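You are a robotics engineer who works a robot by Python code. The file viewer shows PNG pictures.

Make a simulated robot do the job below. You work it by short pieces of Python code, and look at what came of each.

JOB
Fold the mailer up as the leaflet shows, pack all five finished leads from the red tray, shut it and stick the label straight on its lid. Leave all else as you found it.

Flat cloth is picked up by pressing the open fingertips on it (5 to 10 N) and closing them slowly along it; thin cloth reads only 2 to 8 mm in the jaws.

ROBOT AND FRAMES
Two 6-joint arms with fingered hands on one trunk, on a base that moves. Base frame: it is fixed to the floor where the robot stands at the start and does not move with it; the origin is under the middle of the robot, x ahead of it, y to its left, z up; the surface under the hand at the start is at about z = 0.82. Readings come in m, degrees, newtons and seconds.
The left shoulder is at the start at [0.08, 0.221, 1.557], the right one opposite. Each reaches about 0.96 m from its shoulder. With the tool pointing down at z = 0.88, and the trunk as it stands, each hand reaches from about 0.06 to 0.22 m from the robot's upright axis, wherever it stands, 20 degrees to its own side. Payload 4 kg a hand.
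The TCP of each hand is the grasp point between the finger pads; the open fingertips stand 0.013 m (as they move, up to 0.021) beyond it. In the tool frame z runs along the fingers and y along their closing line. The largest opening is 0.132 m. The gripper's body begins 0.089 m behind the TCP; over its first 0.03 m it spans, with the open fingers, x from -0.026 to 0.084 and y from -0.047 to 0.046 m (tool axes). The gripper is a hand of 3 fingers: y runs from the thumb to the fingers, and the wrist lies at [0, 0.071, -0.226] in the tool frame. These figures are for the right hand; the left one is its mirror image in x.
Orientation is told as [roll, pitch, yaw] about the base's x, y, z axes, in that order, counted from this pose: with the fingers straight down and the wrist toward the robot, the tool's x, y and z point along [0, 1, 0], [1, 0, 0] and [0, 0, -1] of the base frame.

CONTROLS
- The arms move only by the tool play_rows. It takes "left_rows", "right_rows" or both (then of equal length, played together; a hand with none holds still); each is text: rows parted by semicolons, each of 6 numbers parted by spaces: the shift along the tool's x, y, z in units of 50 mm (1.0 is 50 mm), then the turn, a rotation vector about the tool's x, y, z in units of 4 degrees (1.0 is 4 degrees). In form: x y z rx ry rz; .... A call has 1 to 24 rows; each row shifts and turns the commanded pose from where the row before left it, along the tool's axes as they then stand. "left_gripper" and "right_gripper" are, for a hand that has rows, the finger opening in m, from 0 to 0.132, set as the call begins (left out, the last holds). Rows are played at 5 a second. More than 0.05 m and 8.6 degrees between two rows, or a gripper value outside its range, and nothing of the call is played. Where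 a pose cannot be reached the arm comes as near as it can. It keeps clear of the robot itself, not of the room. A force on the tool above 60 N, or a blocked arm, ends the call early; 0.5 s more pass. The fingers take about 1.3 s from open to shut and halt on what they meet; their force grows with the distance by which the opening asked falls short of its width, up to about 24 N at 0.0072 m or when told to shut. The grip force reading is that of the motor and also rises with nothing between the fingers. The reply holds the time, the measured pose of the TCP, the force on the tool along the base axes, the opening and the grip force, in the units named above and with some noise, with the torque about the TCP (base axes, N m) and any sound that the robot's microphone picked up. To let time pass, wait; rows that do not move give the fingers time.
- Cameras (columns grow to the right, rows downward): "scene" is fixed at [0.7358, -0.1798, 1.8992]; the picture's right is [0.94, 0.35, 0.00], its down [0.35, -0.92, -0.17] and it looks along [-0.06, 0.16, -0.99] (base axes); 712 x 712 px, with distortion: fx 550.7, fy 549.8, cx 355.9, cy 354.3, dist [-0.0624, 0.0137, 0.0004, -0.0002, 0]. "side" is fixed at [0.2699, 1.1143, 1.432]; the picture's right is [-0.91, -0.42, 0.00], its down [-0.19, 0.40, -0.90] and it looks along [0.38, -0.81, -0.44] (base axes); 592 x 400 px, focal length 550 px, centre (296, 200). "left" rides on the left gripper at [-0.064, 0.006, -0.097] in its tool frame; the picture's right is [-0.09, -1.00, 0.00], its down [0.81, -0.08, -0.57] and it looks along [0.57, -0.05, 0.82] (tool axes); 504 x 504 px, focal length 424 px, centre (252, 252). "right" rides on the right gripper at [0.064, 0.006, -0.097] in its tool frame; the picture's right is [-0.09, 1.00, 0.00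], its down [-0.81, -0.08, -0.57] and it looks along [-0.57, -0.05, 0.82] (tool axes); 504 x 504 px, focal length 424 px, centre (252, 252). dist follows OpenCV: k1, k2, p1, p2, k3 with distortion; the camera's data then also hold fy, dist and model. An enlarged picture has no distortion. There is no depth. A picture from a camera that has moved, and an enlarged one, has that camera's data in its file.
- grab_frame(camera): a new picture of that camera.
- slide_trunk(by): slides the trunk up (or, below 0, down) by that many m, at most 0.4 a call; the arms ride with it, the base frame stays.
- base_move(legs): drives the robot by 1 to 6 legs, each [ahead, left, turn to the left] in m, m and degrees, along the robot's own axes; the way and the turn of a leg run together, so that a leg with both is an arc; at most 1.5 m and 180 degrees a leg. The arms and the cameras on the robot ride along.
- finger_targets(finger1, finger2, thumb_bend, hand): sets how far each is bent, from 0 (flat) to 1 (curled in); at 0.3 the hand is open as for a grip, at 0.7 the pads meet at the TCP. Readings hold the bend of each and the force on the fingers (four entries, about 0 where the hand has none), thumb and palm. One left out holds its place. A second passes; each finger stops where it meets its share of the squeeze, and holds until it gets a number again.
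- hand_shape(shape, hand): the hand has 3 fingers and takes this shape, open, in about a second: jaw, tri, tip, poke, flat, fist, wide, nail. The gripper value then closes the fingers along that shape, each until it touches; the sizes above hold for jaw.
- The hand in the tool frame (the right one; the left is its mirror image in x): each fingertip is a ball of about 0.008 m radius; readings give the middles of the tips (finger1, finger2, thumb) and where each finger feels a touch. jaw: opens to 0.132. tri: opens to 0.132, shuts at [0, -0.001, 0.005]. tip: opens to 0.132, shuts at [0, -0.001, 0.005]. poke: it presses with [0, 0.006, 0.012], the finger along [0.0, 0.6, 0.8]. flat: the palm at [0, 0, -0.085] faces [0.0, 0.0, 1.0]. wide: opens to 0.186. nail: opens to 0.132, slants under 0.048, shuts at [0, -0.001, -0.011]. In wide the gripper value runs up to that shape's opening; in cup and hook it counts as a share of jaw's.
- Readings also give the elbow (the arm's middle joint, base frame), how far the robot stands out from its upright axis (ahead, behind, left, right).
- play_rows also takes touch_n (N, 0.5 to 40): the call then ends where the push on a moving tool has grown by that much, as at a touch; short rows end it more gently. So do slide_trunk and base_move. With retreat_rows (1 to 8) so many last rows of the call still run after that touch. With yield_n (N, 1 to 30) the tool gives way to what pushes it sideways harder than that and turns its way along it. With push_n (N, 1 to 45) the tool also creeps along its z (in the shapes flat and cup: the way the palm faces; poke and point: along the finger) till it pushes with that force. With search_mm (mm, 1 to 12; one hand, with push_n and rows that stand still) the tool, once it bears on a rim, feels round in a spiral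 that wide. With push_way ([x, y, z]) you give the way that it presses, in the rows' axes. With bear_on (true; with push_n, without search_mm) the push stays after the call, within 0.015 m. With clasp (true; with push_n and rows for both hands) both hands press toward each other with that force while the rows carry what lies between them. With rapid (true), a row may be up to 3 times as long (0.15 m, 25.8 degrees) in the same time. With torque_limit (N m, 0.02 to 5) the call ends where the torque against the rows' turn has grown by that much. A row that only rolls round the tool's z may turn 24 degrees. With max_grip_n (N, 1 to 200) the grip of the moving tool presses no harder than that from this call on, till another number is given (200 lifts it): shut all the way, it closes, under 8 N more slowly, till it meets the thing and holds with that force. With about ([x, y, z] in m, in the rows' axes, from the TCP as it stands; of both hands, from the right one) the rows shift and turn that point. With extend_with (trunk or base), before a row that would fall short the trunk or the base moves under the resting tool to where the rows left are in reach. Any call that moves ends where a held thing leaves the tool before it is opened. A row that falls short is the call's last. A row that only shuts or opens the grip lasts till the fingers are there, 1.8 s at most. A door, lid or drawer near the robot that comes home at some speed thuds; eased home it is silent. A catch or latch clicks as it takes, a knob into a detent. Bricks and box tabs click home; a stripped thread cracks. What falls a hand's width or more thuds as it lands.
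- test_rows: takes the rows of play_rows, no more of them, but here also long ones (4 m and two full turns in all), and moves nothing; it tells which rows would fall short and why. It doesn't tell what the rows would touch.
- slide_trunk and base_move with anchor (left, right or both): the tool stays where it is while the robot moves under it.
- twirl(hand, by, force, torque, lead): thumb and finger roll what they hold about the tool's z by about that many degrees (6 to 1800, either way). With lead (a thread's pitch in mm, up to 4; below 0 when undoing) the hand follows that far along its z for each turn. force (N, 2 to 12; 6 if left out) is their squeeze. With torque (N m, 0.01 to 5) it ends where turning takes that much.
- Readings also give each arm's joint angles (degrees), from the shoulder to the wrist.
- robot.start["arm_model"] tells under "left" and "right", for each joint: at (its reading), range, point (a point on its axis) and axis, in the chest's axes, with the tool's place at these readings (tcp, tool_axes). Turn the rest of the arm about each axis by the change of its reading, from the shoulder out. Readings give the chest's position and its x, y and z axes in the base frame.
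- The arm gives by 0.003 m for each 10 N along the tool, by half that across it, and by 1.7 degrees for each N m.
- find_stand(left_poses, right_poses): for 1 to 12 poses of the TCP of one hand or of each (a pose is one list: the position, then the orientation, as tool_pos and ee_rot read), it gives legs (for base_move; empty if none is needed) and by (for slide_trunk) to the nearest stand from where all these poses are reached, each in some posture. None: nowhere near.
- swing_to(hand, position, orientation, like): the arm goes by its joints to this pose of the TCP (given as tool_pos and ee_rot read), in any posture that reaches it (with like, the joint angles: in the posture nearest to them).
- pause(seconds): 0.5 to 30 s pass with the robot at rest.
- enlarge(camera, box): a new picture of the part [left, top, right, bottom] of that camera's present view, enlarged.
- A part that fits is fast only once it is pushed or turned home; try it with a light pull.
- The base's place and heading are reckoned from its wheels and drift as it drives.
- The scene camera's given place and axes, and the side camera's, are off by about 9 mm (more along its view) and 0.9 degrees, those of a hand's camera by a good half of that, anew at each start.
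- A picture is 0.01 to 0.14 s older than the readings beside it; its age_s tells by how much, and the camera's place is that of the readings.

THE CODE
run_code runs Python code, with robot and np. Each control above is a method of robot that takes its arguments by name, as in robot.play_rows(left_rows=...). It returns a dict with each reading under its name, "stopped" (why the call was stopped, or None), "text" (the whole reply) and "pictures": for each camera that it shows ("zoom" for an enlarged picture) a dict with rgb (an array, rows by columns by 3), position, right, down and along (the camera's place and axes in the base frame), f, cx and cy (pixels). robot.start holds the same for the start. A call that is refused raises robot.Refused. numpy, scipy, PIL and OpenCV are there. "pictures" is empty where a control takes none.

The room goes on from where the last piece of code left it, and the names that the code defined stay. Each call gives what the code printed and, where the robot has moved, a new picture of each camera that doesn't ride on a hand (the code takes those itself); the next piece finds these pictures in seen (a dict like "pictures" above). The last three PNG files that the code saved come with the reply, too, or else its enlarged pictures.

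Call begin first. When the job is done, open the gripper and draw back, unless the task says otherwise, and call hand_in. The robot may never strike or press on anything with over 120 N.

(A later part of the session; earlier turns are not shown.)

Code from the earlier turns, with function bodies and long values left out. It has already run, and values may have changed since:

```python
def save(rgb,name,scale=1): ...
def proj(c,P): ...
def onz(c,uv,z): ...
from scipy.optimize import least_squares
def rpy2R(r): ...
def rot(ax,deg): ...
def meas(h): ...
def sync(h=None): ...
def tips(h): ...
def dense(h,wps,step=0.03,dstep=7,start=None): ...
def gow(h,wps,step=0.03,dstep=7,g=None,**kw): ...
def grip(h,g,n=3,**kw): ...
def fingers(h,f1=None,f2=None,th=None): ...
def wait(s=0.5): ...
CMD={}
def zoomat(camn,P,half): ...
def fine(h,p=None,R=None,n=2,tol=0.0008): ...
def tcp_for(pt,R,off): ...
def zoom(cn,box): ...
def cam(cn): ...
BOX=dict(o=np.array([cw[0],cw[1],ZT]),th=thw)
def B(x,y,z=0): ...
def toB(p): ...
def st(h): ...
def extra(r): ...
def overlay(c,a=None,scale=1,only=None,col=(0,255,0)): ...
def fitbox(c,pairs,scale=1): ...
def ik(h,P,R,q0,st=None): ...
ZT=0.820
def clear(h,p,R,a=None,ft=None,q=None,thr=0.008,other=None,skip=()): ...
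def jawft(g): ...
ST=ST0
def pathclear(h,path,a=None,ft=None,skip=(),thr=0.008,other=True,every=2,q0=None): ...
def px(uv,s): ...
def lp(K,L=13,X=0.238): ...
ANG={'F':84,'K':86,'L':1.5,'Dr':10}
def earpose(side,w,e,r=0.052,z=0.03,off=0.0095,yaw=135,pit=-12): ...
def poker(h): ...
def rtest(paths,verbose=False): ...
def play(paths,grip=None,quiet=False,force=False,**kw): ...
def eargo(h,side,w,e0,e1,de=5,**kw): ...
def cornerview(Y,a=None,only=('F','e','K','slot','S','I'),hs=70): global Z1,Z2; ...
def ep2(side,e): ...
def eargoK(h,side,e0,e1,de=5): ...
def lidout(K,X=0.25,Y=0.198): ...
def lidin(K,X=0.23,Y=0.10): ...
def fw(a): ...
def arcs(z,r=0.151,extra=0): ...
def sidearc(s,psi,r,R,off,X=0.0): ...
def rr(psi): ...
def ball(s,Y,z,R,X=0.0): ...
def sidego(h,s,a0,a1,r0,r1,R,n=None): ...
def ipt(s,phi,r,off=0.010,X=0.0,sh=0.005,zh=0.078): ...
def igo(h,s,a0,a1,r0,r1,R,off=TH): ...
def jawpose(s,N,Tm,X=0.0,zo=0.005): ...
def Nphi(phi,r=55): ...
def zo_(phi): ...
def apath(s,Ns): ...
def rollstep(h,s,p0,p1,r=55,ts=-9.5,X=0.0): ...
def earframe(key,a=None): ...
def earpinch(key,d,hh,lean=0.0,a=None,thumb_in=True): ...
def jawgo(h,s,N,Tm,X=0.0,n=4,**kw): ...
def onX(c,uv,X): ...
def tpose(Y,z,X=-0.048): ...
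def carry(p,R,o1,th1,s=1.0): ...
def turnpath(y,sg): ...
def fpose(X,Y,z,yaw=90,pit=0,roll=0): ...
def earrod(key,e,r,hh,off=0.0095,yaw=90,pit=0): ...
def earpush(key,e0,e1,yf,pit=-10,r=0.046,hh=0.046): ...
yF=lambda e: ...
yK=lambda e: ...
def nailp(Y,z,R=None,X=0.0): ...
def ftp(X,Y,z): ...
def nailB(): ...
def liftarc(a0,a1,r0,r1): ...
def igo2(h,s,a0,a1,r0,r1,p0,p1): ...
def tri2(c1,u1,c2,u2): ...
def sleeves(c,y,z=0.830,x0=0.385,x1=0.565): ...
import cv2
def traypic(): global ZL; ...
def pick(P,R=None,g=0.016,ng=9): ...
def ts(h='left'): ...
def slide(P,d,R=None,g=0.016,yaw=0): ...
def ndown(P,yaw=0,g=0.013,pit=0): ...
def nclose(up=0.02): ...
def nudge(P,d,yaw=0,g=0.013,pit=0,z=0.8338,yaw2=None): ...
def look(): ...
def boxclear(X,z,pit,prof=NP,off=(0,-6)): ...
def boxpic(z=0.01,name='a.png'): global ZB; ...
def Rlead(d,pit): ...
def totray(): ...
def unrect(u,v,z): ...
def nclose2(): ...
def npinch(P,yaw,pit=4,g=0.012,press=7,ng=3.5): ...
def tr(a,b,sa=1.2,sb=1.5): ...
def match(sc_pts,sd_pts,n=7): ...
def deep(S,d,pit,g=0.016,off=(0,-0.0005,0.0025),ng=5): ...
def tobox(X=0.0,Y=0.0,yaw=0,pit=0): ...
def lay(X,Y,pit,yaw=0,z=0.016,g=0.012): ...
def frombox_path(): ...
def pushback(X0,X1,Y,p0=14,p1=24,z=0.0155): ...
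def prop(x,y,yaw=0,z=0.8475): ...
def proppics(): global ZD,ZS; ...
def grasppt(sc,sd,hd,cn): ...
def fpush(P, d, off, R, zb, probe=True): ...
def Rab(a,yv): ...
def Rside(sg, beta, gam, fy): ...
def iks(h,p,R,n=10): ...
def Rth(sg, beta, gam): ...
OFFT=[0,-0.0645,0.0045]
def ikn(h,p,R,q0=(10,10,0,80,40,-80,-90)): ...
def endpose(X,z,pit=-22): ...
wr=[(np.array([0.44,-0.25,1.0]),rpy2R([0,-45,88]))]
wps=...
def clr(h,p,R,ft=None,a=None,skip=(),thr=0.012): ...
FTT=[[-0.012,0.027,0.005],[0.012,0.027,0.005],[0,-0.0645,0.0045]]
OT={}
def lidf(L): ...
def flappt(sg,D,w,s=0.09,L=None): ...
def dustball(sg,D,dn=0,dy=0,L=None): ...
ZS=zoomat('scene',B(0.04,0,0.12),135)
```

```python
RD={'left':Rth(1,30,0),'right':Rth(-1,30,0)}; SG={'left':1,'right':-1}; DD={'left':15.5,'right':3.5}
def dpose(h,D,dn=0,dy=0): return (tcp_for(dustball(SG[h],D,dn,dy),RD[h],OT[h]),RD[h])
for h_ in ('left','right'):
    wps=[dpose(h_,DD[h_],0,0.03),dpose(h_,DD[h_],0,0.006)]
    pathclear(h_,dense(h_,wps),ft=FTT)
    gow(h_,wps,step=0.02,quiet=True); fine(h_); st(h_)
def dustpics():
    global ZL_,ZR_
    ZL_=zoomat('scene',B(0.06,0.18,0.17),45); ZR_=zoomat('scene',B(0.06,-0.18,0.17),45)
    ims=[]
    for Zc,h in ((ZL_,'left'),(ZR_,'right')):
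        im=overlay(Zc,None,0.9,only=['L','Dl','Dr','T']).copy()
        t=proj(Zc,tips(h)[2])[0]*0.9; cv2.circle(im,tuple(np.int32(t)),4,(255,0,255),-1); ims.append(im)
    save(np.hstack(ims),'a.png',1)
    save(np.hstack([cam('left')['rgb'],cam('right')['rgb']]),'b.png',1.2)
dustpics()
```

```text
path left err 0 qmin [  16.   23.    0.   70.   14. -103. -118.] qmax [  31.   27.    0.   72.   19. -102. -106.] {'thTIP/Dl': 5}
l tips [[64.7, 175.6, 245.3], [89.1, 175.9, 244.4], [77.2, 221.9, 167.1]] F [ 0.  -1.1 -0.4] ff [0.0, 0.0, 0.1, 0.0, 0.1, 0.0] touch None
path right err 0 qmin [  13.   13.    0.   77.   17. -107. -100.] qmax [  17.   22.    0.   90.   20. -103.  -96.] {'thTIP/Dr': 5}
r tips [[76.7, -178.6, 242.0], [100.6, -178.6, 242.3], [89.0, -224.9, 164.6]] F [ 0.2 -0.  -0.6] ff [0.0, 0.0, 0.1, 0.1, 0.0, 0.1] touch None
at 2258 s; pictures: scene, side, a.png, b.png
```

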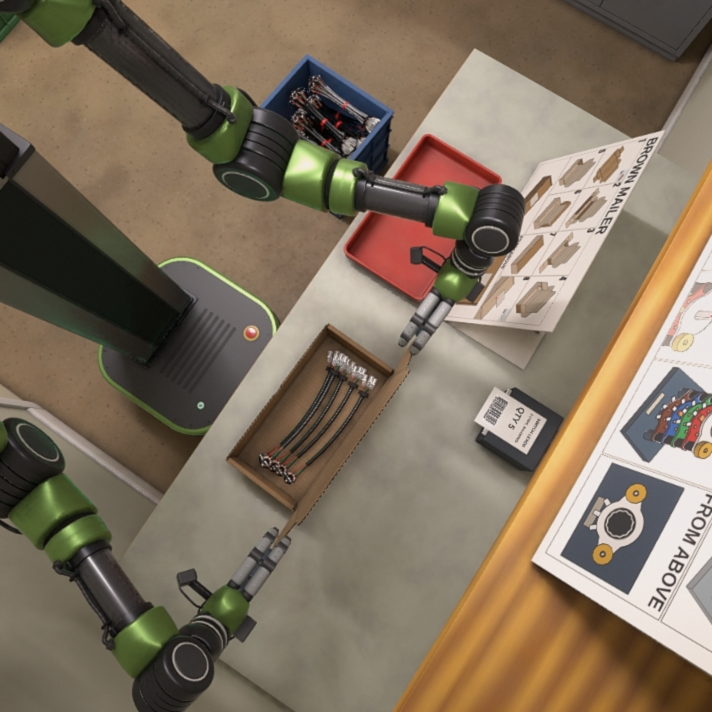

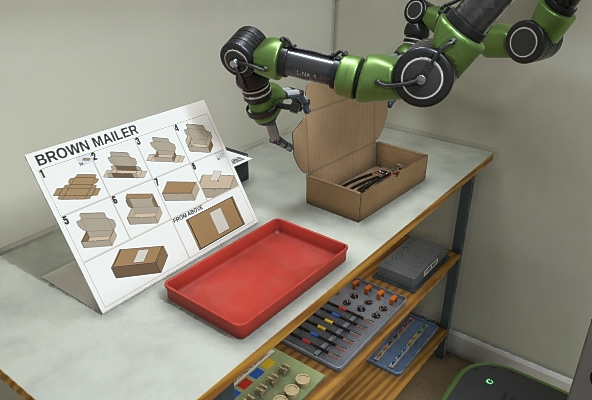

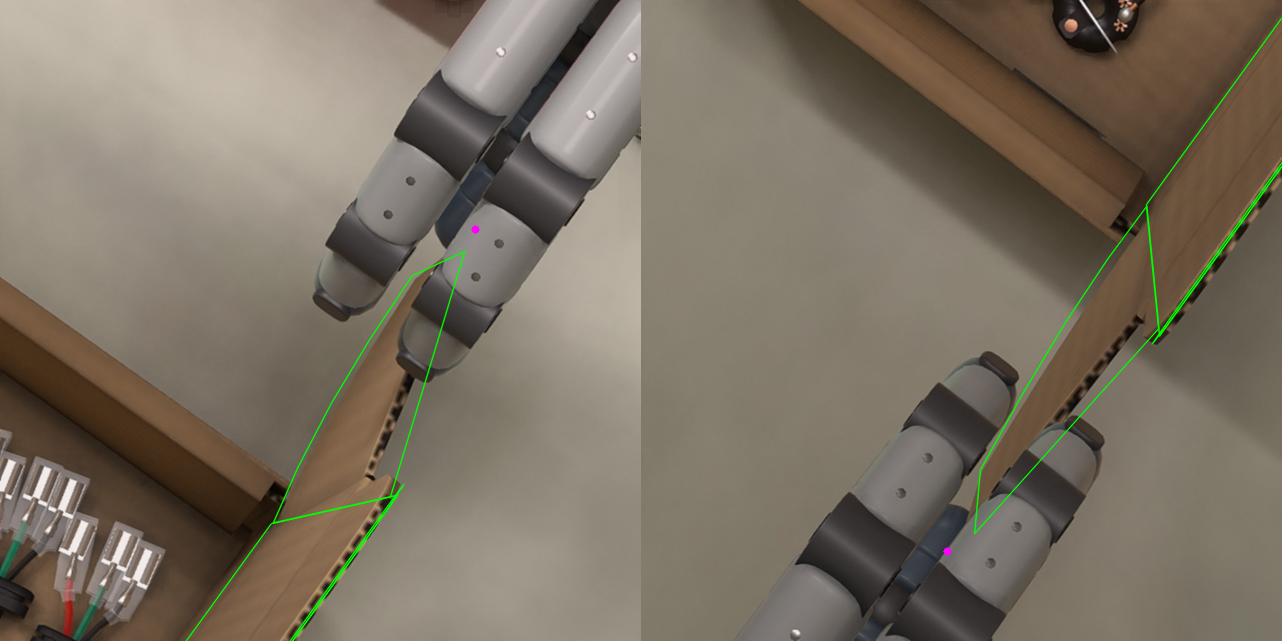

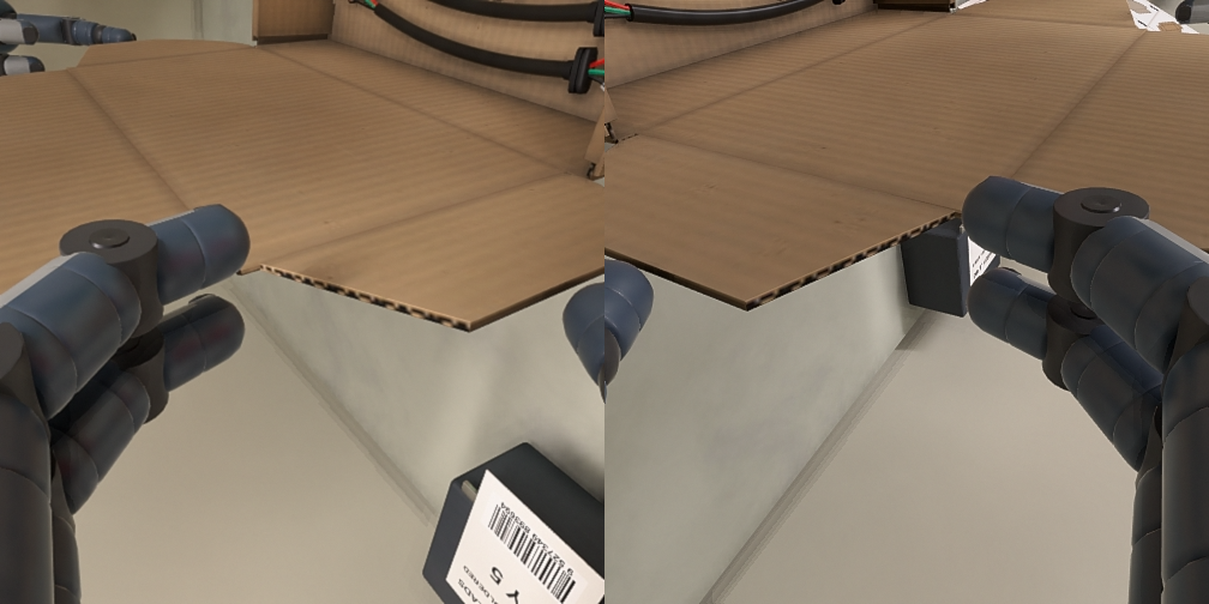

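```python
def both(Dl,Dr,dnl=0,dnr=0,dyl=0,dyr=0,n=2,**kw):
    tg={'left':dpose('left',Dl,dnl,dyl),'right':dpose('right',Dr,dnr,dyr)}
    paths={h:[(CMD[h][0]+(tg[h][0]-CMD[h][0])*(i+1)/n,tg[h][1]) for i in range(n)] for h in tg}
    r=play(paths,quiet=True,**kw); wait(0.5); e=extra(r)
    if e: print(e)
    for h in tg: thst(h)
    return r
def thst(h):
    p,Rr=meas(h); t=ST.get(h+'_touch'); c=tips(h)[2]; s_=''
    if t and t[2] is not None:
        v=toB(p+Rr@np.array(t[2]))-toB(c); s_='n %s ang %.0f'%((v*1000).round(1).tolist(),np.degrees(np.arctan2(v[0],-SG[h]*v[1])))
    print(h[0],'th',(toB(c)*1000).round(1).tolist(),'F',(np.array(ST[h+'_ft_force'])@rot([0,0,1],BOX['th'])).round(1),'ff',ST[h+'_finger forces'][:2],ST[h+'_finger forces'][4],s_)
for dy_ in (0.003,0.001,-0.0005,-0.002):
    both(15.5,3.5,-0.001,-0.001,dy_,dy_)
    if min(ST['left_finger forces'][4],ST['right_finger forces'][4])>0.5: break
dustpics()
```

```text
l th [76.5, 219.1, 167.6] F [1.2 0.6 0.2] ff [0.1, 0.0] 0.0 
r th [89.7, -221.5, 164.6] F [-0.3 -0.5 -0.7] ff [0.0, 0.1] 0.0 
l th [77.3, 218.7, 165.7] F [0.1 0.1 0.7] ff [0.1, 0.0] 0.5 n [0.5, -7.5, -0.5] ang 4
r th [89.8, -219.6, 164.8] F [ 0.1 -1.7 -0.4] ff [0.0, 0.0] 0.8 n [-0.0, 8.5, -0.1] ang -0
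l th [78.3, 215.7, 165.4] F [0.1 2.3 2.1] ff [0.0, 0.0] 2.9 n [-0.9, -8.1, -0.6] ang -6
r th [90.2, -220.3, 163.6] F [ 0.8 -3.9  0.6] ff [0.0, 0.0] 4.3 n [0.7, 6.4, -0.3] ang 6
at 2262 s; pictures: scene, side, a.png, b.png
```

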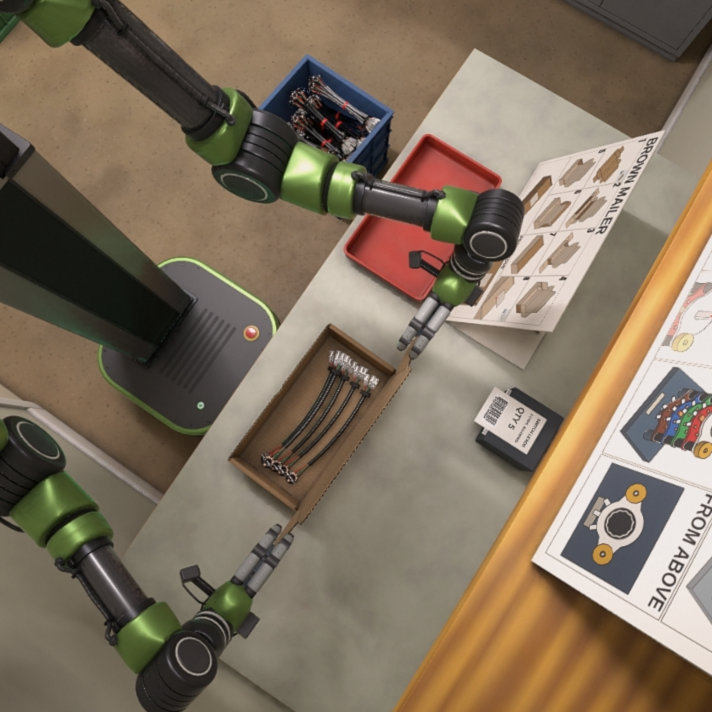

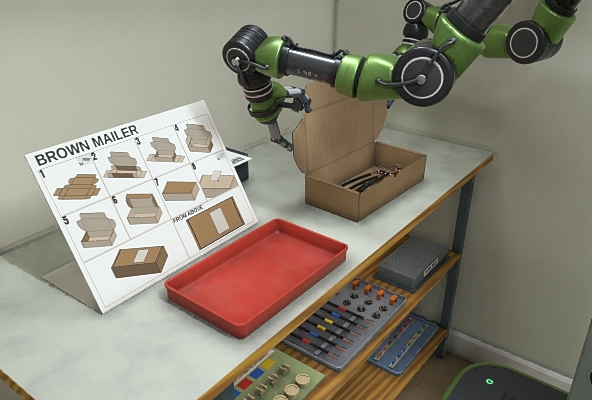

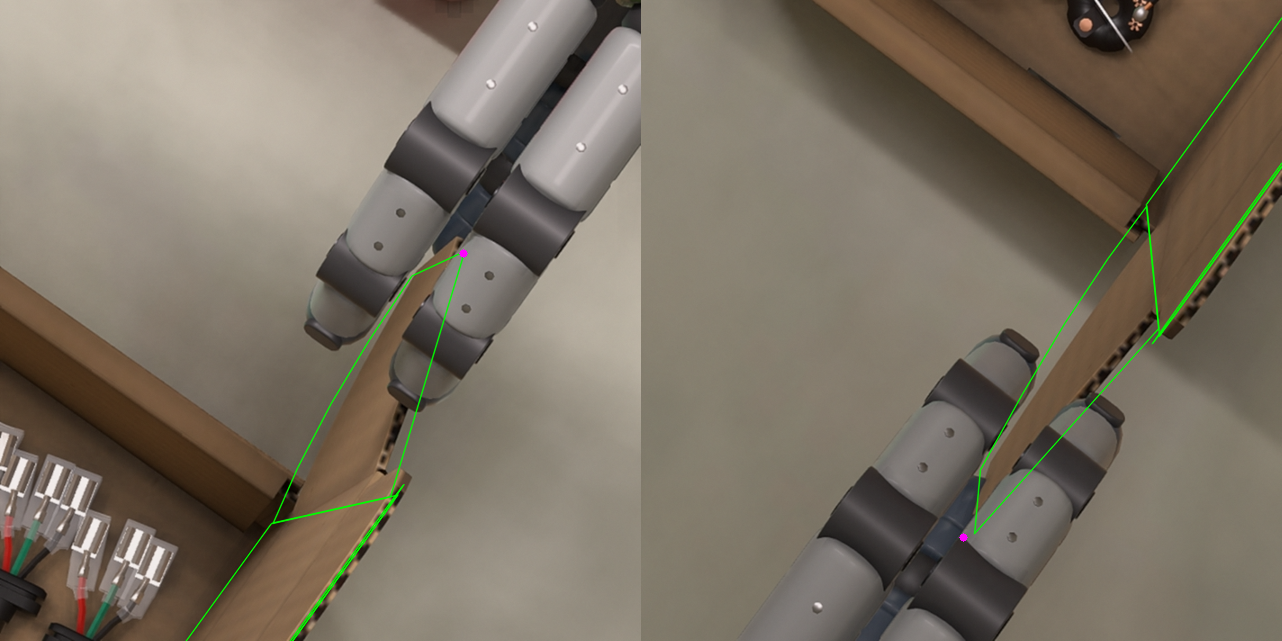

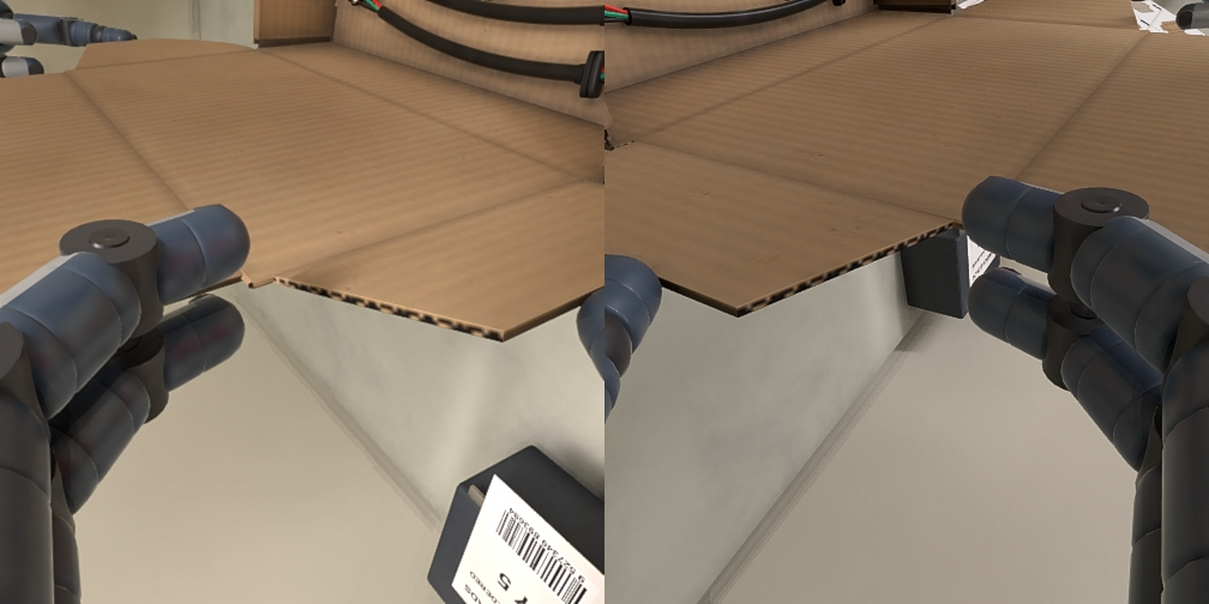

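```python
for Dl_,Dr_ in [(18,12),(25,23),(34,34),(43,43),(52,52)]:
    both(Dl_,Dr_,-0.001,-0.001,-0.0005,-0.0005,n=3)
    if min(ST['left_finger forces'][4],ST['right_finger forces'][4])<0.2: print('lost'); break
ANG['Dl']=Dl_; ANG['Dr']=Dr_; dustpics()
```

```text
l th [76.3, 212.1, 168.2] F [ 0.  -0.4  0. ] ff [0.1, 0.0] 0.4 n [-8.2, -1.8, -0.4] ang -78
r th [80.0, -217.1, 165.1] F [ 0.4 -0.3  0.5] ff [0.0, 0.1] 0.0 
lost
at 2264 s; pictures: scene, side, a.png, b.png
```

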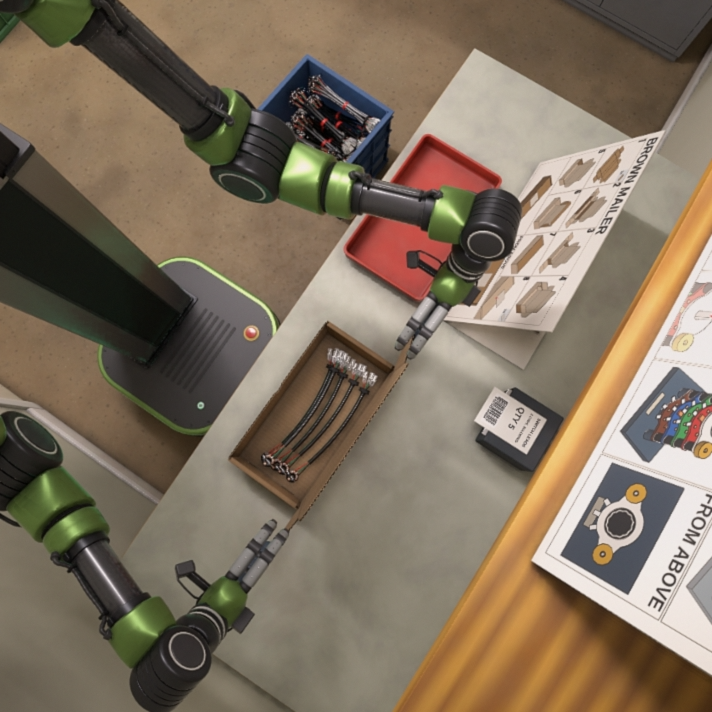

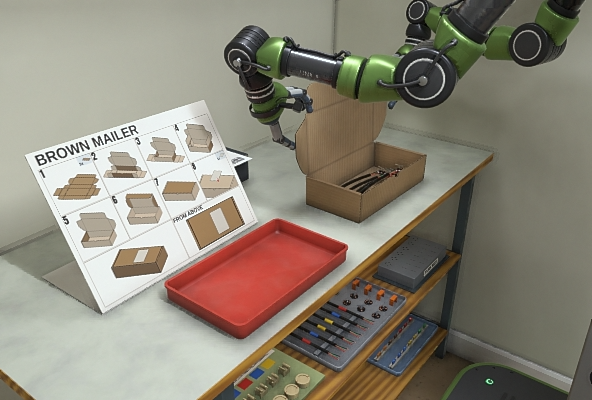

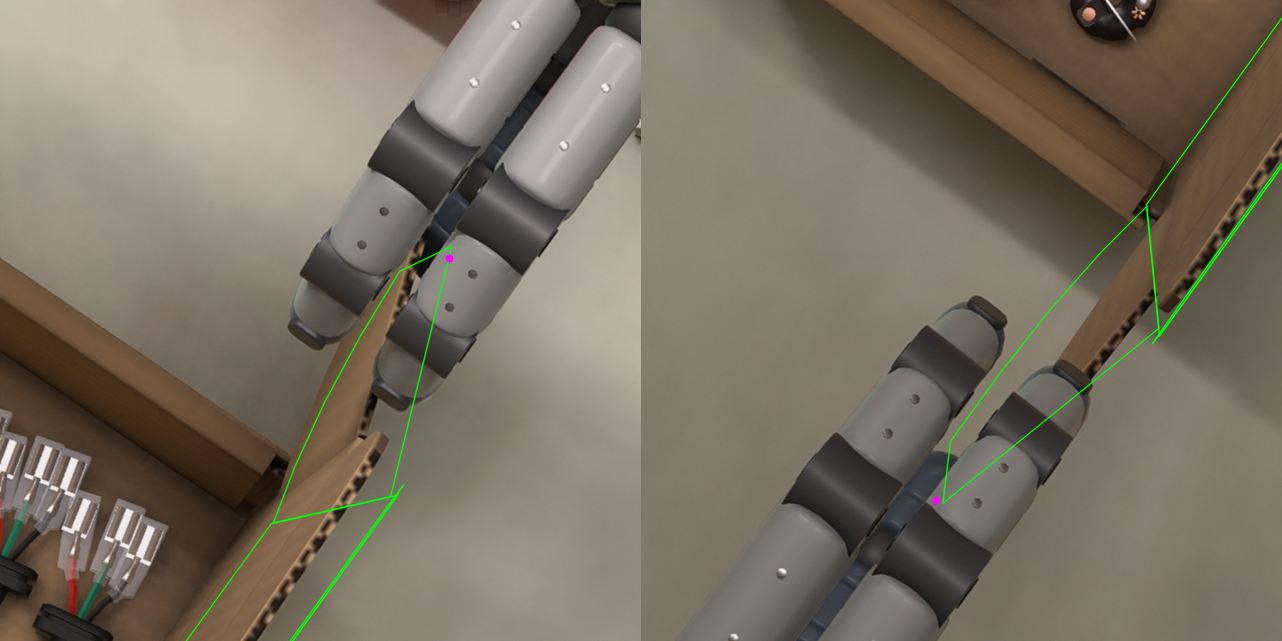

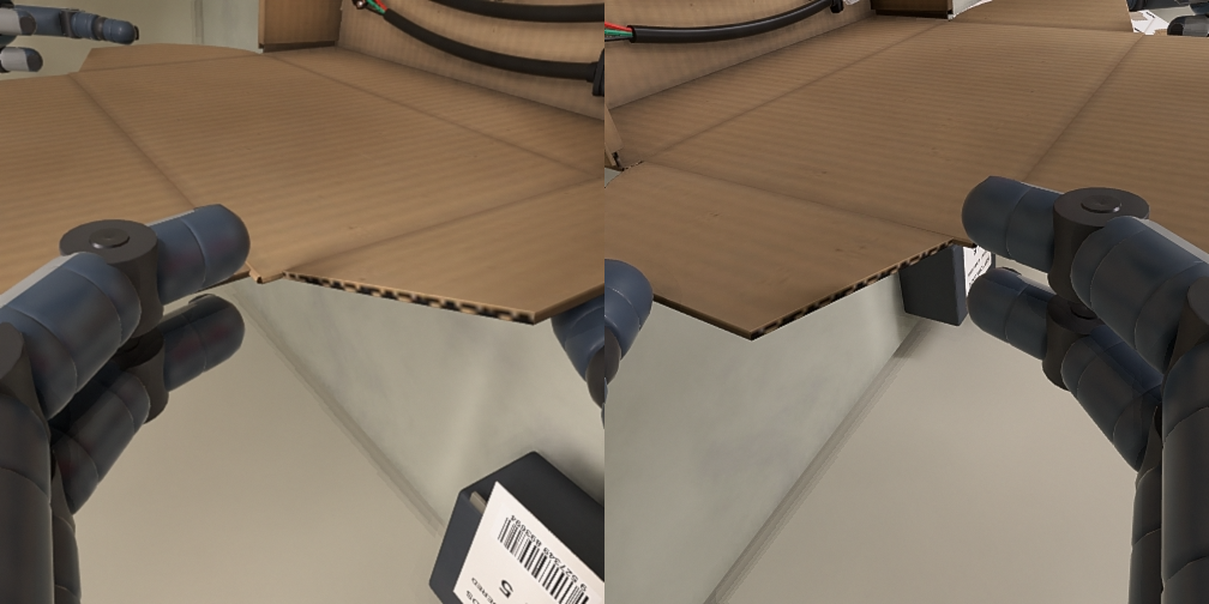

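```python
RBx=rot([0,0,1],BOX['th'])
play({h:[(CMD[h][0]+RBx@np.array([0,SG[h]*0.012*(i+1),0.002*(i+1)]),CMD[h][1]) for i in range(3)] for h in SG},quiet=True)
def Rrod(sg,beta,gam): return Rth(sg,beta,gam)
FTT=[[-0.012,0.017,0.005],[0.012,0.017,0.005],[0,-0.0645,0.0045]]
for h_ in SG:
    for beta,gam in [(10,80),(15,80),(20,80)]:
        R_=Rth(SG[h_],beta,gam)
        print(h_,beta,gam,[clr(h_,tcp_for(B(X,SG[h_]*Y,0.165),R_,OT[h_]),R_,FTT)[1:] for X,Y in [(0.095,0.235),(0.03,0.16),(0.045,0.12)]])
wl=[(np.array([0.50,0.30,1.04]),Rth(1,25,40)),(np.array([0.52,0.27,1.045]),Rth(1,12,80))]
wr=[(np.array([0.49,-0.26,1.04]),Rth(-1,25,40)),(np.array([0.51,-0.235,1.045]),Rth(-1,12,80))]
pathclear('left',dense('left',wl),ft=FTT); pathclear('right',dense('right',wr),ft=FTT)
```

```text
left 10 80 [([13, -5, 0, 102, 18, -61, -29], 0.0), ([1, -17, 0, 113, 10, -57, -16], 0.0), ([-7, -15, 0, 111, 4, -56, -7], 0.0)]
left 15 80 [([11, -3, 0, 103, 15, -68, -26], 0.0), ([0, -15, 0, 113, 8, -65, -14], 0.0), ([-8, -12, 0, 111, 3, -64, -6], 0.0)]
left 20 80 [([10, -1, 0, 102, 12, -74, -24], 0.0), ([-1, -12, 0, 114, 6, -72, -13], 0.0), ([-8, -9, 0, 111, 3, -72, -5], 0.0)]
right 10 80 [([4, -11, 0, 107, 9, -57, -13], 0.0), ([-12, -19, 0, 114, -4, -55, 7], 0.0), ([-19, -15, 0, 111, -9, -57, 15], 0.0)]
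right 15 80 [([4, -8, 0, 108, 7, -65, -12], 0.0), ([-12, -17, 0, 115, -3, -63, 6], 0.0), ([-19, -13, 0, 112, -7, -65, 13], 0.0)]
right 20 80 [([3, -6, 0, 108, 5, -72, -10], 0.0), ([-12, -14, 0, 115, -2, -71, 5], 0.0), ([-18, -10, 0, 112, -6, -72, 11], 0.0)]
path left err 0 qmin [  21.  -19.    0.   77.   21. -105. -103.] qmax [ 35.  23.   0. 114.  28. -65. -39.] {}
path right err 0 qmin [  10.  -24.    0.   86.   12. -105.  -94.] qmax [ 28.  16.   0. 118.  25. -58. -20.] {}
at 2265 s; pictures: scene, side
```

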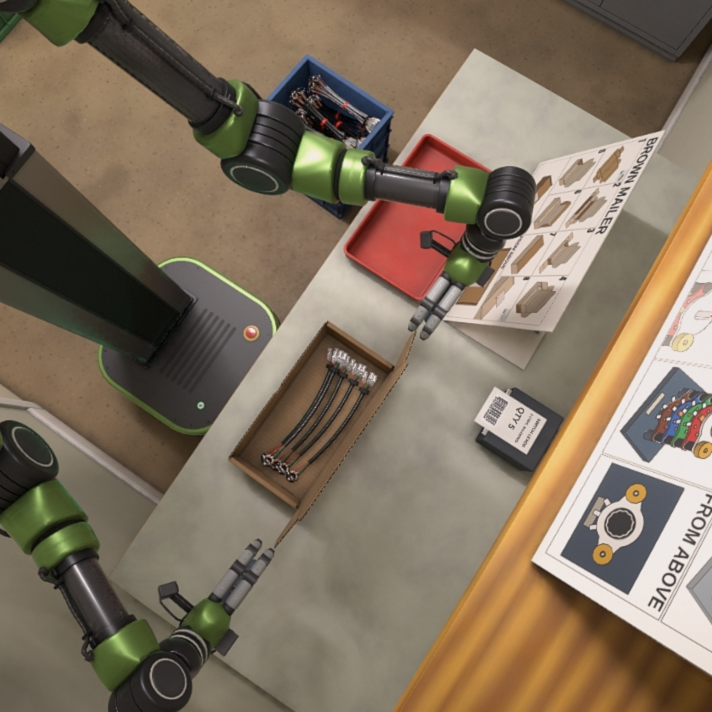

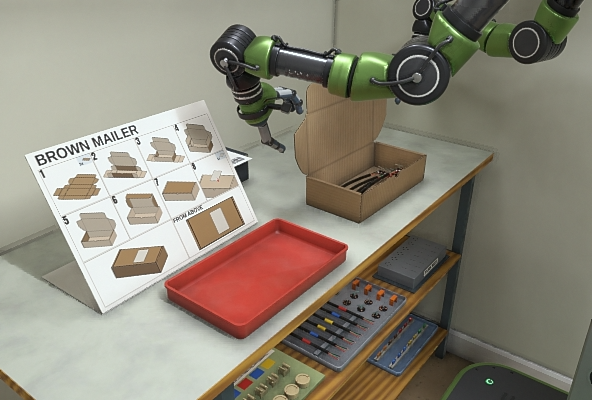

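```python
gow('left',wl,quiet=True); gow('right',wr,quiet=True)
for h_ in SG:
    fingers(h_,0.65,0.65,0.36); sync(h_); print(h_,(((tips(h_)-meas(h_)[0])@meas(h_)[1])*1000).round(1).tolist())
ZS=zoom('scene',[195,300,465,570]); save(ZS['rgb'],'a.png',1.4)
ZD=zoomat('side',B(0.04,0,0.14),75); save(overlay(ZD,None,2,only=['L','T','Dl','Dr','F']),'b.png',1)
```

```text
left [[-11.5, 17.1, 5.0], [12.1, 16.2, 4.5], [-0.3, -66.2, 3.9]]
right [[11.6, 17.2, 4.9], [-12.4, 15.5, 5.4], [0.1, -64.9, 4.2]]
at 2273 s; pictures: scene, side, a.png, b.png
```

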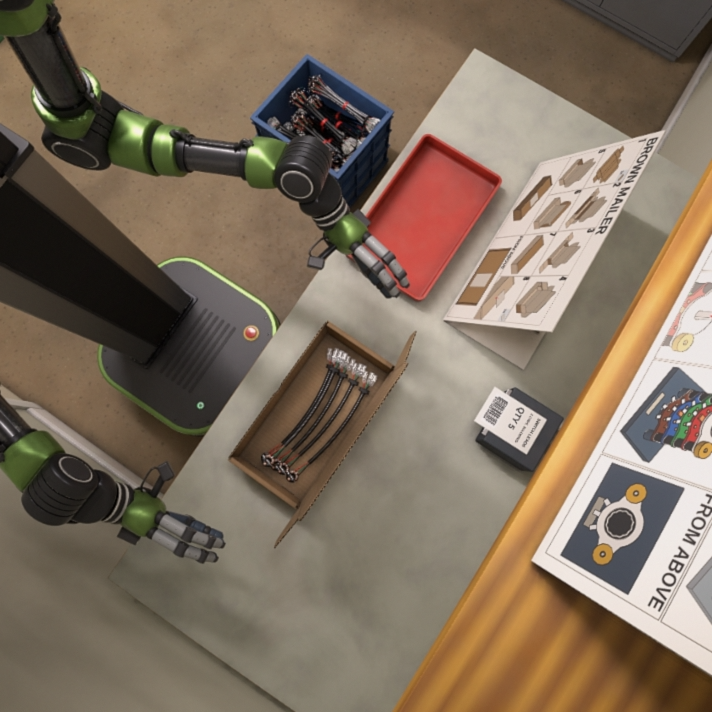

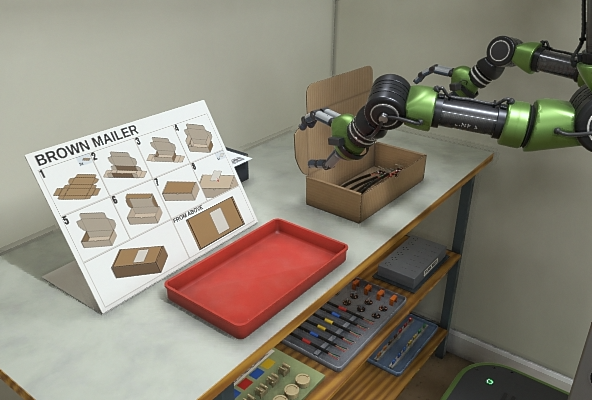

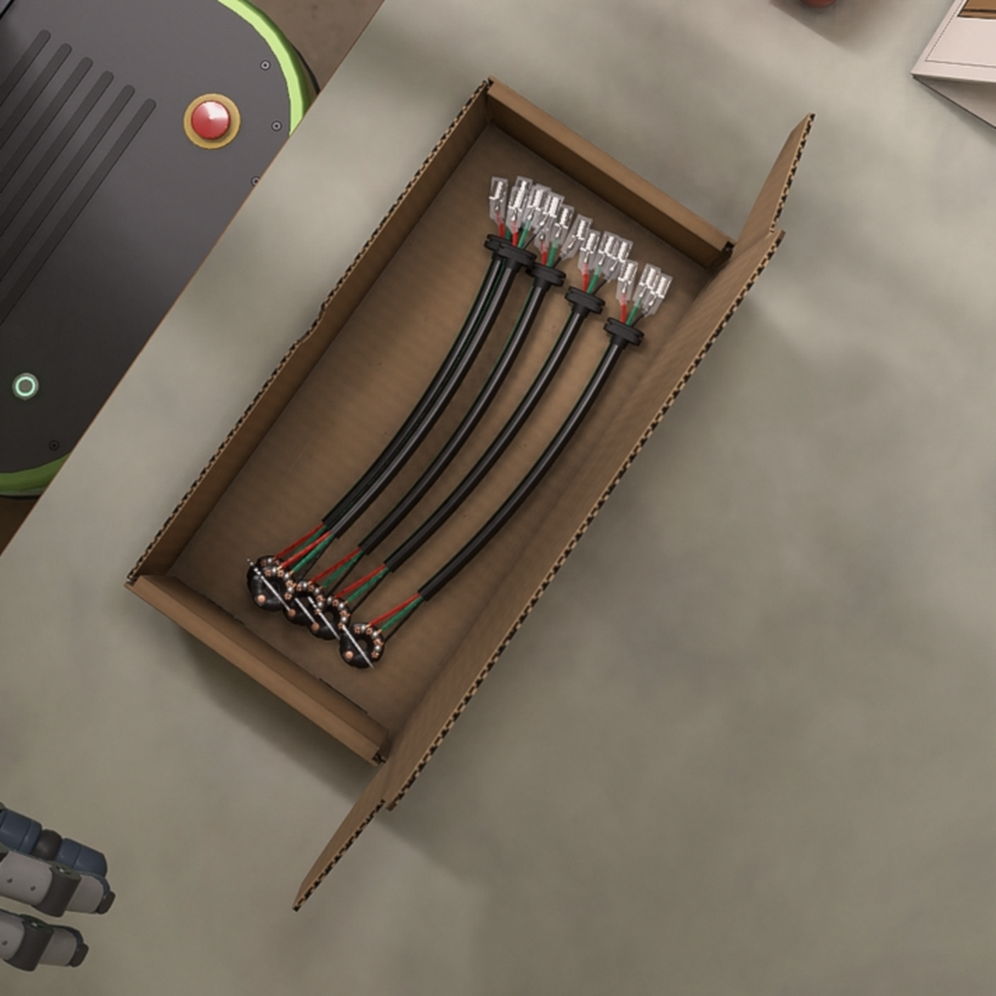

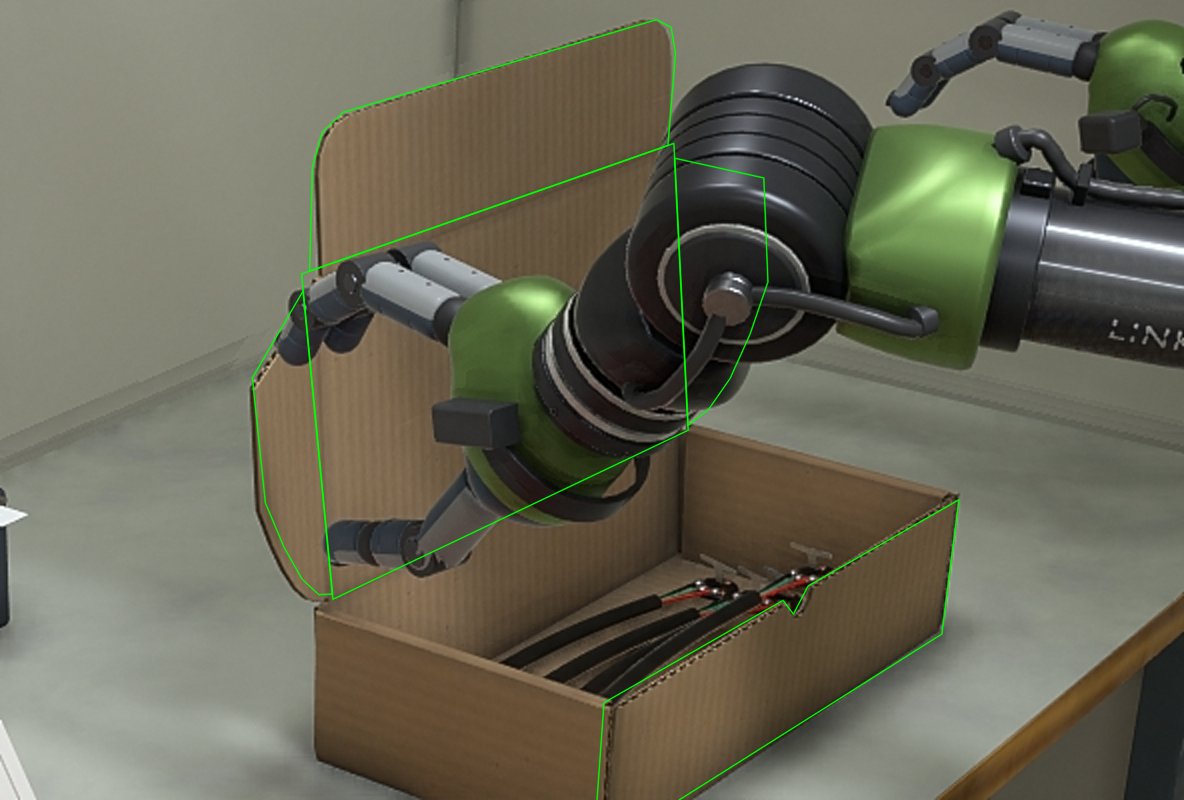

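```python
def tuckpt(T,w,Y=0.0,L=None,off=0.0):
    H,u,n=lidf(ANG['L'] if L is None else L); a=np.radians(T)
    return H+0.150*u+w*(np.cos(a)*u+np.sin(a)*n)+off*(np.sin(a)*u-np.cos(a)*n)+np.array([0,Y,0])
def fitlid(c,pairs,keys,scale=1.4):
    # pairs: (callable giving box-frame point, pixel)
    def f_(x):
        for k_,v_ in zip(keys,x): ANG[k_]=float(v_)
        return ((proj(c,np.array([B(*fn()) for fn,_ in pairs]))+0.5)*scale-0.5-np.array([u for _,u in pairs])).ravel()
    s_=least_squares(f_,[ANG[k_] for k_ in keys]); f_(s_.x); print({k_:round(ANG[k_],1) for k_ in keys},s_.fun.round(1))
fitbox(ZS,[((-77.5,158,75),(491,78)),((-77.5,-158,75),(127,583)),((73,158,76),(733,247)),((73,-158,76),(374,762))],1.4)
fitlid(ZS,[(lambda:tuckpt(ANG['T'],0.055,0.141),(783,233)),(lambda:tuckpt(ANG['T'],0.055,-0.141),(392,808)),(lambda:flappt(1,ANG['Dl'],0.0635,0.122),(813,115)),(lambda:flappt(-1,ANG['Dr'],0.0635,0.122),(296,909))],['L','Dl','Dr'])
RD={h:Rth(SG[h],12,80) for h in SG}
def dustball(sg,D,dn=0,dy=0,L=None,ov=0.009):
    H,u,n=lidf(ANG['L'] if L is None else L); Y=np.array([0,sg,0.0]); g=np.radians(10)
    if D<=80:
        m=Y*np.cos(g)-n*np.sin(g); ax=-n*np.cos(g)-Y*np.sin(g)
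        c=flappt(sg,D,0.0635,L=L)+(0.0088+0.0012*D/80)*m+ov*ax
    else:
        phi=np.radians(D-90); c=flappt(sg,D,0.0635-ov-0.0085*np.radians(D-80),L=L)+0.010*(Y*np.cos(phi)+n*np.sin(phi))
    return B(*(c+dn*n+dy*Y))
DD={'left':ANG['Dl'],'right':ANG['Dr']}
for h_ in SG:
    wps=[dpose(h_,DD[h_],0.02,0.03),dpose(h_,DD[h_],0,0.025),dpose(h_,DD[h_],0,0.005)]
    pathclear(h_,dense(h_,wps),ft=FTT)
    gow(h_,wps,step=0.02,quiet=True); fine(h_); thst(h_)
for D_ in (30,60,90,110,130):
    print(D_,[clr(h_,*dpose(h_,D_),FTT,dict(ANG,Dl=D_,Dr=D_)) for h_ in SG])
dustpics()
```

```text
box [ 0.5089  0.0229 -1.7218] [ 3.   2.   1.   1.5 -1.1 -4.  -2.7  0.4]
{'L': -6.6, 'Dl': 17.7, 'Dr': 6.6} [ 3.6 -0.7 -6.   4.9 -0.   0.1 -3.7  4.1]
path left err 0 qmin [ 11. -16.   0. 106.  15. -65. -35.] qmax [ 19.  -8.   0. 112.  21. -63. -25.] {'thdist/Dl': 5, 'thTIP/Dl': 7}
l th [78.9, 220.7, 164.0] F [ 0.3  0.2 -0.6] ff [0.1, 0.1] 0.0 
path right err 0 qmin [  2. -19.   0. 107.   7. -61. -18.] qmax [  8.  -9.   0. 115.  11. -59. -11.] {'thdist/Dr': 5, 'thTIP/Dr': 7}
r th [91.5, -222.0, 165.7] F [ 0.2  0.8 -0.6] ff [0.0, 0.0] 0.0 
30 [({'thdist/Dl': 1, 'thTIP/Dl': 3}, [9, -10, 0, 108, 14, -63, -24], 0.0), ({'thdist/Dr': 1, 'thTIP/Dr': 3}, [-1, -13, 0, 111, 5, -60, -8], 0.0)]
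60 [({'thdist/Dl': 1, 'thTIP/Dl': 3}, [6, -14, 0, 112, 12, -62, -20], 0.0), ({'thdist/Dr': 1, 'thTIP/Dr': 3}, [-6, -16, 0, 114, 2, -60, -3], 0.0)]
90 [({'thdist/Dl': 3, 'thTIP/Dl': 0}, [0, -16, 0, 114, 8, -61, -13], 0.0), ({'thdist/Dr': 3, 'thTIP/Dr': 0}, [-12, -16, 0, 114, -3, -60, 5], 0.0)]
110 [({'thdist/Dl': 7, 'thTIP/Dl': 0}, [-4, -15, 0, 113, 6, -61, -9], 0.0), ({'thdist/Dr': 7, 'thTIP/Dr': 0}, [-16, -15, 0, 113, -5, -60, 9], 0.0)]
130 [({'thdist/Dl': 11, 'thTIP/Dl': 0}, [-6, -14, 0, 112, 4, -60, -6], 0.0), ({'thdist/Dr': 11, 'thTIP/Dr': 0}, [-18, -13, 0, 112, -7, -61, 11], 0.0)]
at 2281 s; pictures: scene, side, a.png, b.png
```

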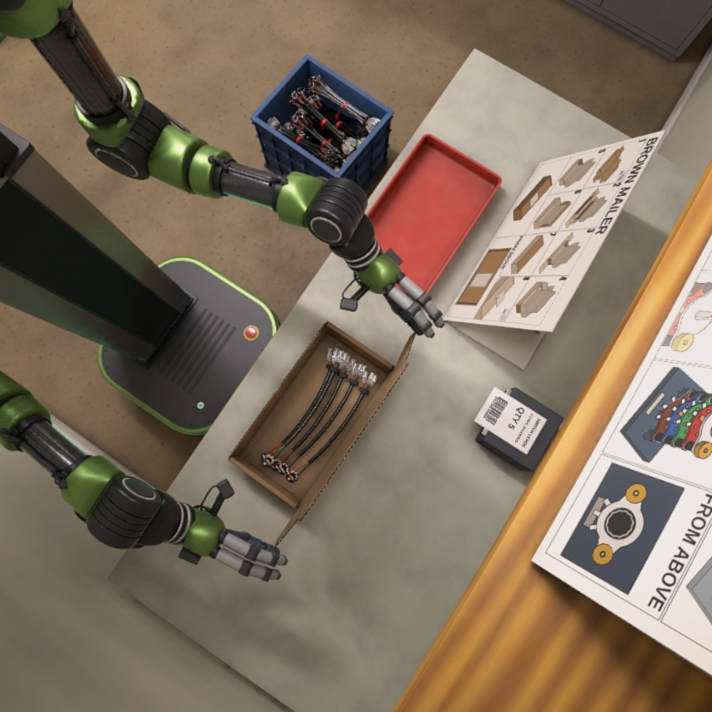

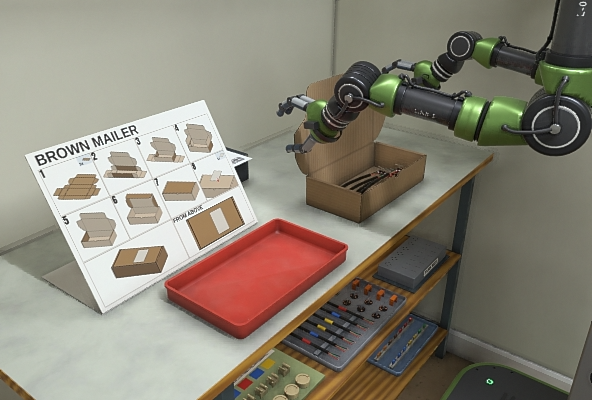

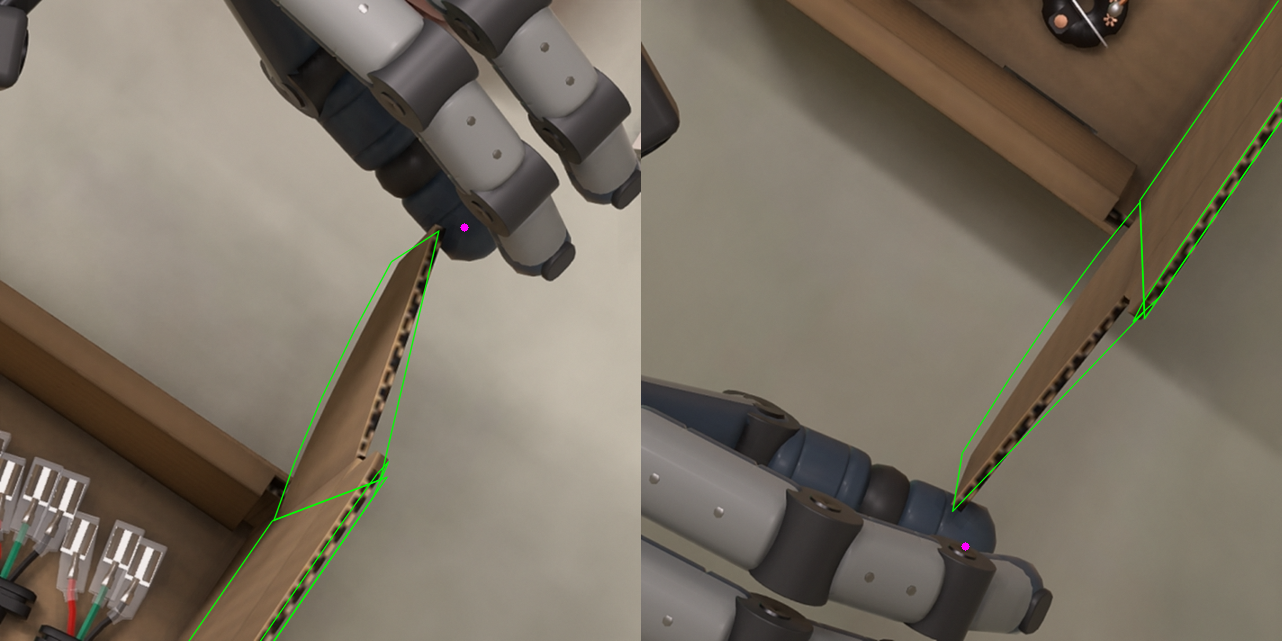

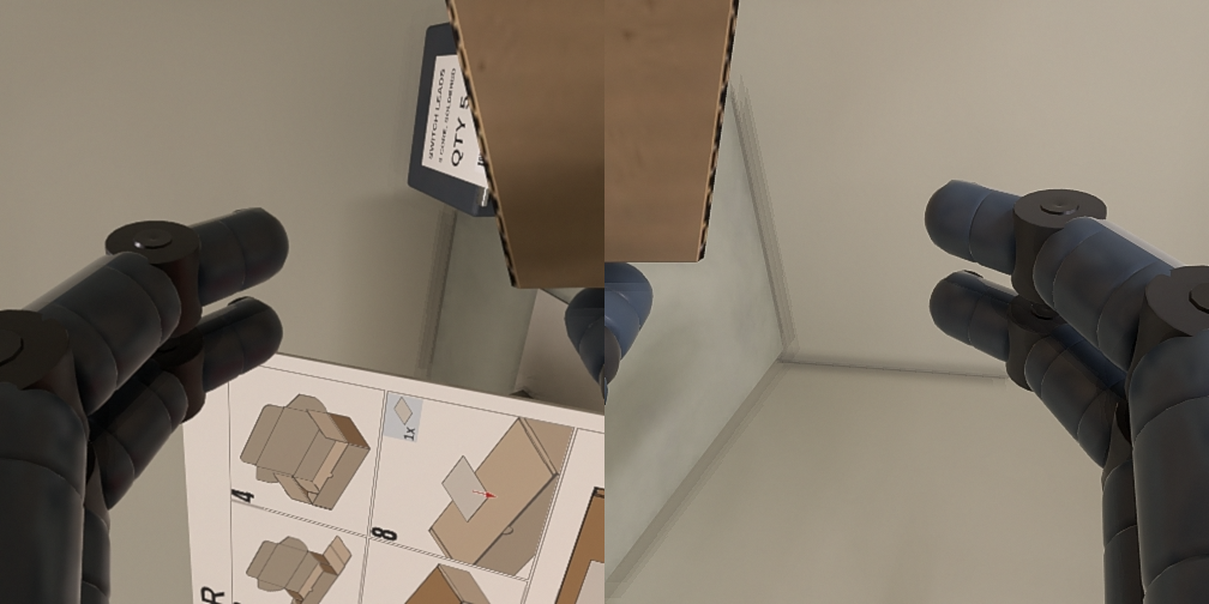

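```python
def thst(h):
    p,Rr=meas(h); t=ST.get(h+'_touch'); c=tips(h)[2]; s_=''
    if t and t[2] is not None:
        v=toB(p+Rr@np.array(t[2]))-toB(c); s_='n %s tool %s'%((v*1000).round(1).tolist(),((np.array(t[2])-OT[h])*1000).round(1).tolist())
    print(h[0],'th',(toB(c)*1000).round(1).tolist(),'F',(np.array(ST[h+'_ft_force'])@rot([0,0,1],BOX['th'])).round(1),'ff',ST[h+'_finger forces'][:2],ST[h+'_finger forces'][4],s_)
dn_=-0.005
both(DD['left'],DD['right'],dn_,dn_,0.004,0.004)
both(DD['left'],DD['right'],dn_,dn_,0.001,0.001)
for Dl_,Dr_ in [(19,12),(24,22),(32,32),(40,40)]:
    both(Dl_,Dr_,dn_,dn_,0,0,n=3)
ANG['Dl']=Dl_; ANG['Dr']=Dr_; dustpics()
```

```text
l th [83.2, 218.9, 164.4] F [-0.7 -0.2  0.9] ff [0.0, 0.0] 0.1 
r th [93.9, -220.6, 163.7] F [-0.3  0.   0.7] ff [0.0, 0.0] 0.0 
l th [83.5, 215.3, 164.3] F [ 0.1 -0.4 -0.1] ff [0.1, 0.0] 0.3 
r th [95.3, -219.4, 165.0] F [ 0.   0.3 -0.1] ff [0.0, 0.0] 0.0 
l th [82.5, 215.1, 165.5] F [0.6 1.  0.3] ff [0.0, 0.1] 1.8 n [-10.5, -6.1, 2.9] tool [-7.8, 0.3, -9.1]
r th [89.7, -216.5, 165.2] F [-0.2 -2.  -0.2] ff [0.0, 0.1] 2.3 n [-8.3, 6.8, 0.7] tool [8.2, -0.7, -7.3]
l th [79.5, 213.9, 167.4] F [-0.5  4.  -1.6] ff [0.1, 0.0] 3.0 n [-10.8, -6.2, 2.5] tool [-7.9, 2.7, -7.9]
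r th [80.6, -215.3, 166.1] F [-0.3 -3.2 -0.2] ff [0.0, 0.0] 3.6 n [-8.7, 5.5, 1.4] tool [6.3, -1.4, -7.6]
l th [70.2, 210.5, 167.0] F [-0.9  3.8 -0.2] ff [0.1, 0.0] 3.6 n [-12.1, -3.9, 4.0] tool [-6.5, 0.3, -10.7]
r th [74.1, -208.2, 168.5] F [ 0.4 -4.3 -1.3] ff [0.1, 0.1] 3.8 n [-10.3, 5.5, 3.9] tool [6.8, 4.5, -5.8]
l th [66.2, 202.9, 170.1] F [-0.4  2.2 -1. ] ff [0.0, 0.1] 2.2 n [-10.7, -5.8, 3.3] tool [-7.4, 3.9, -7.7]
r th [65.1, -204.9, 169.6] F [ 0.1 -1.6  0.2] ff [0.0, 0.1] 2.3 n [-10.4, 6.9, 1.9] tool [8.1, 2.2, -7.7]
at 2292 s; pictures: scene, side, a.png, b.png
```

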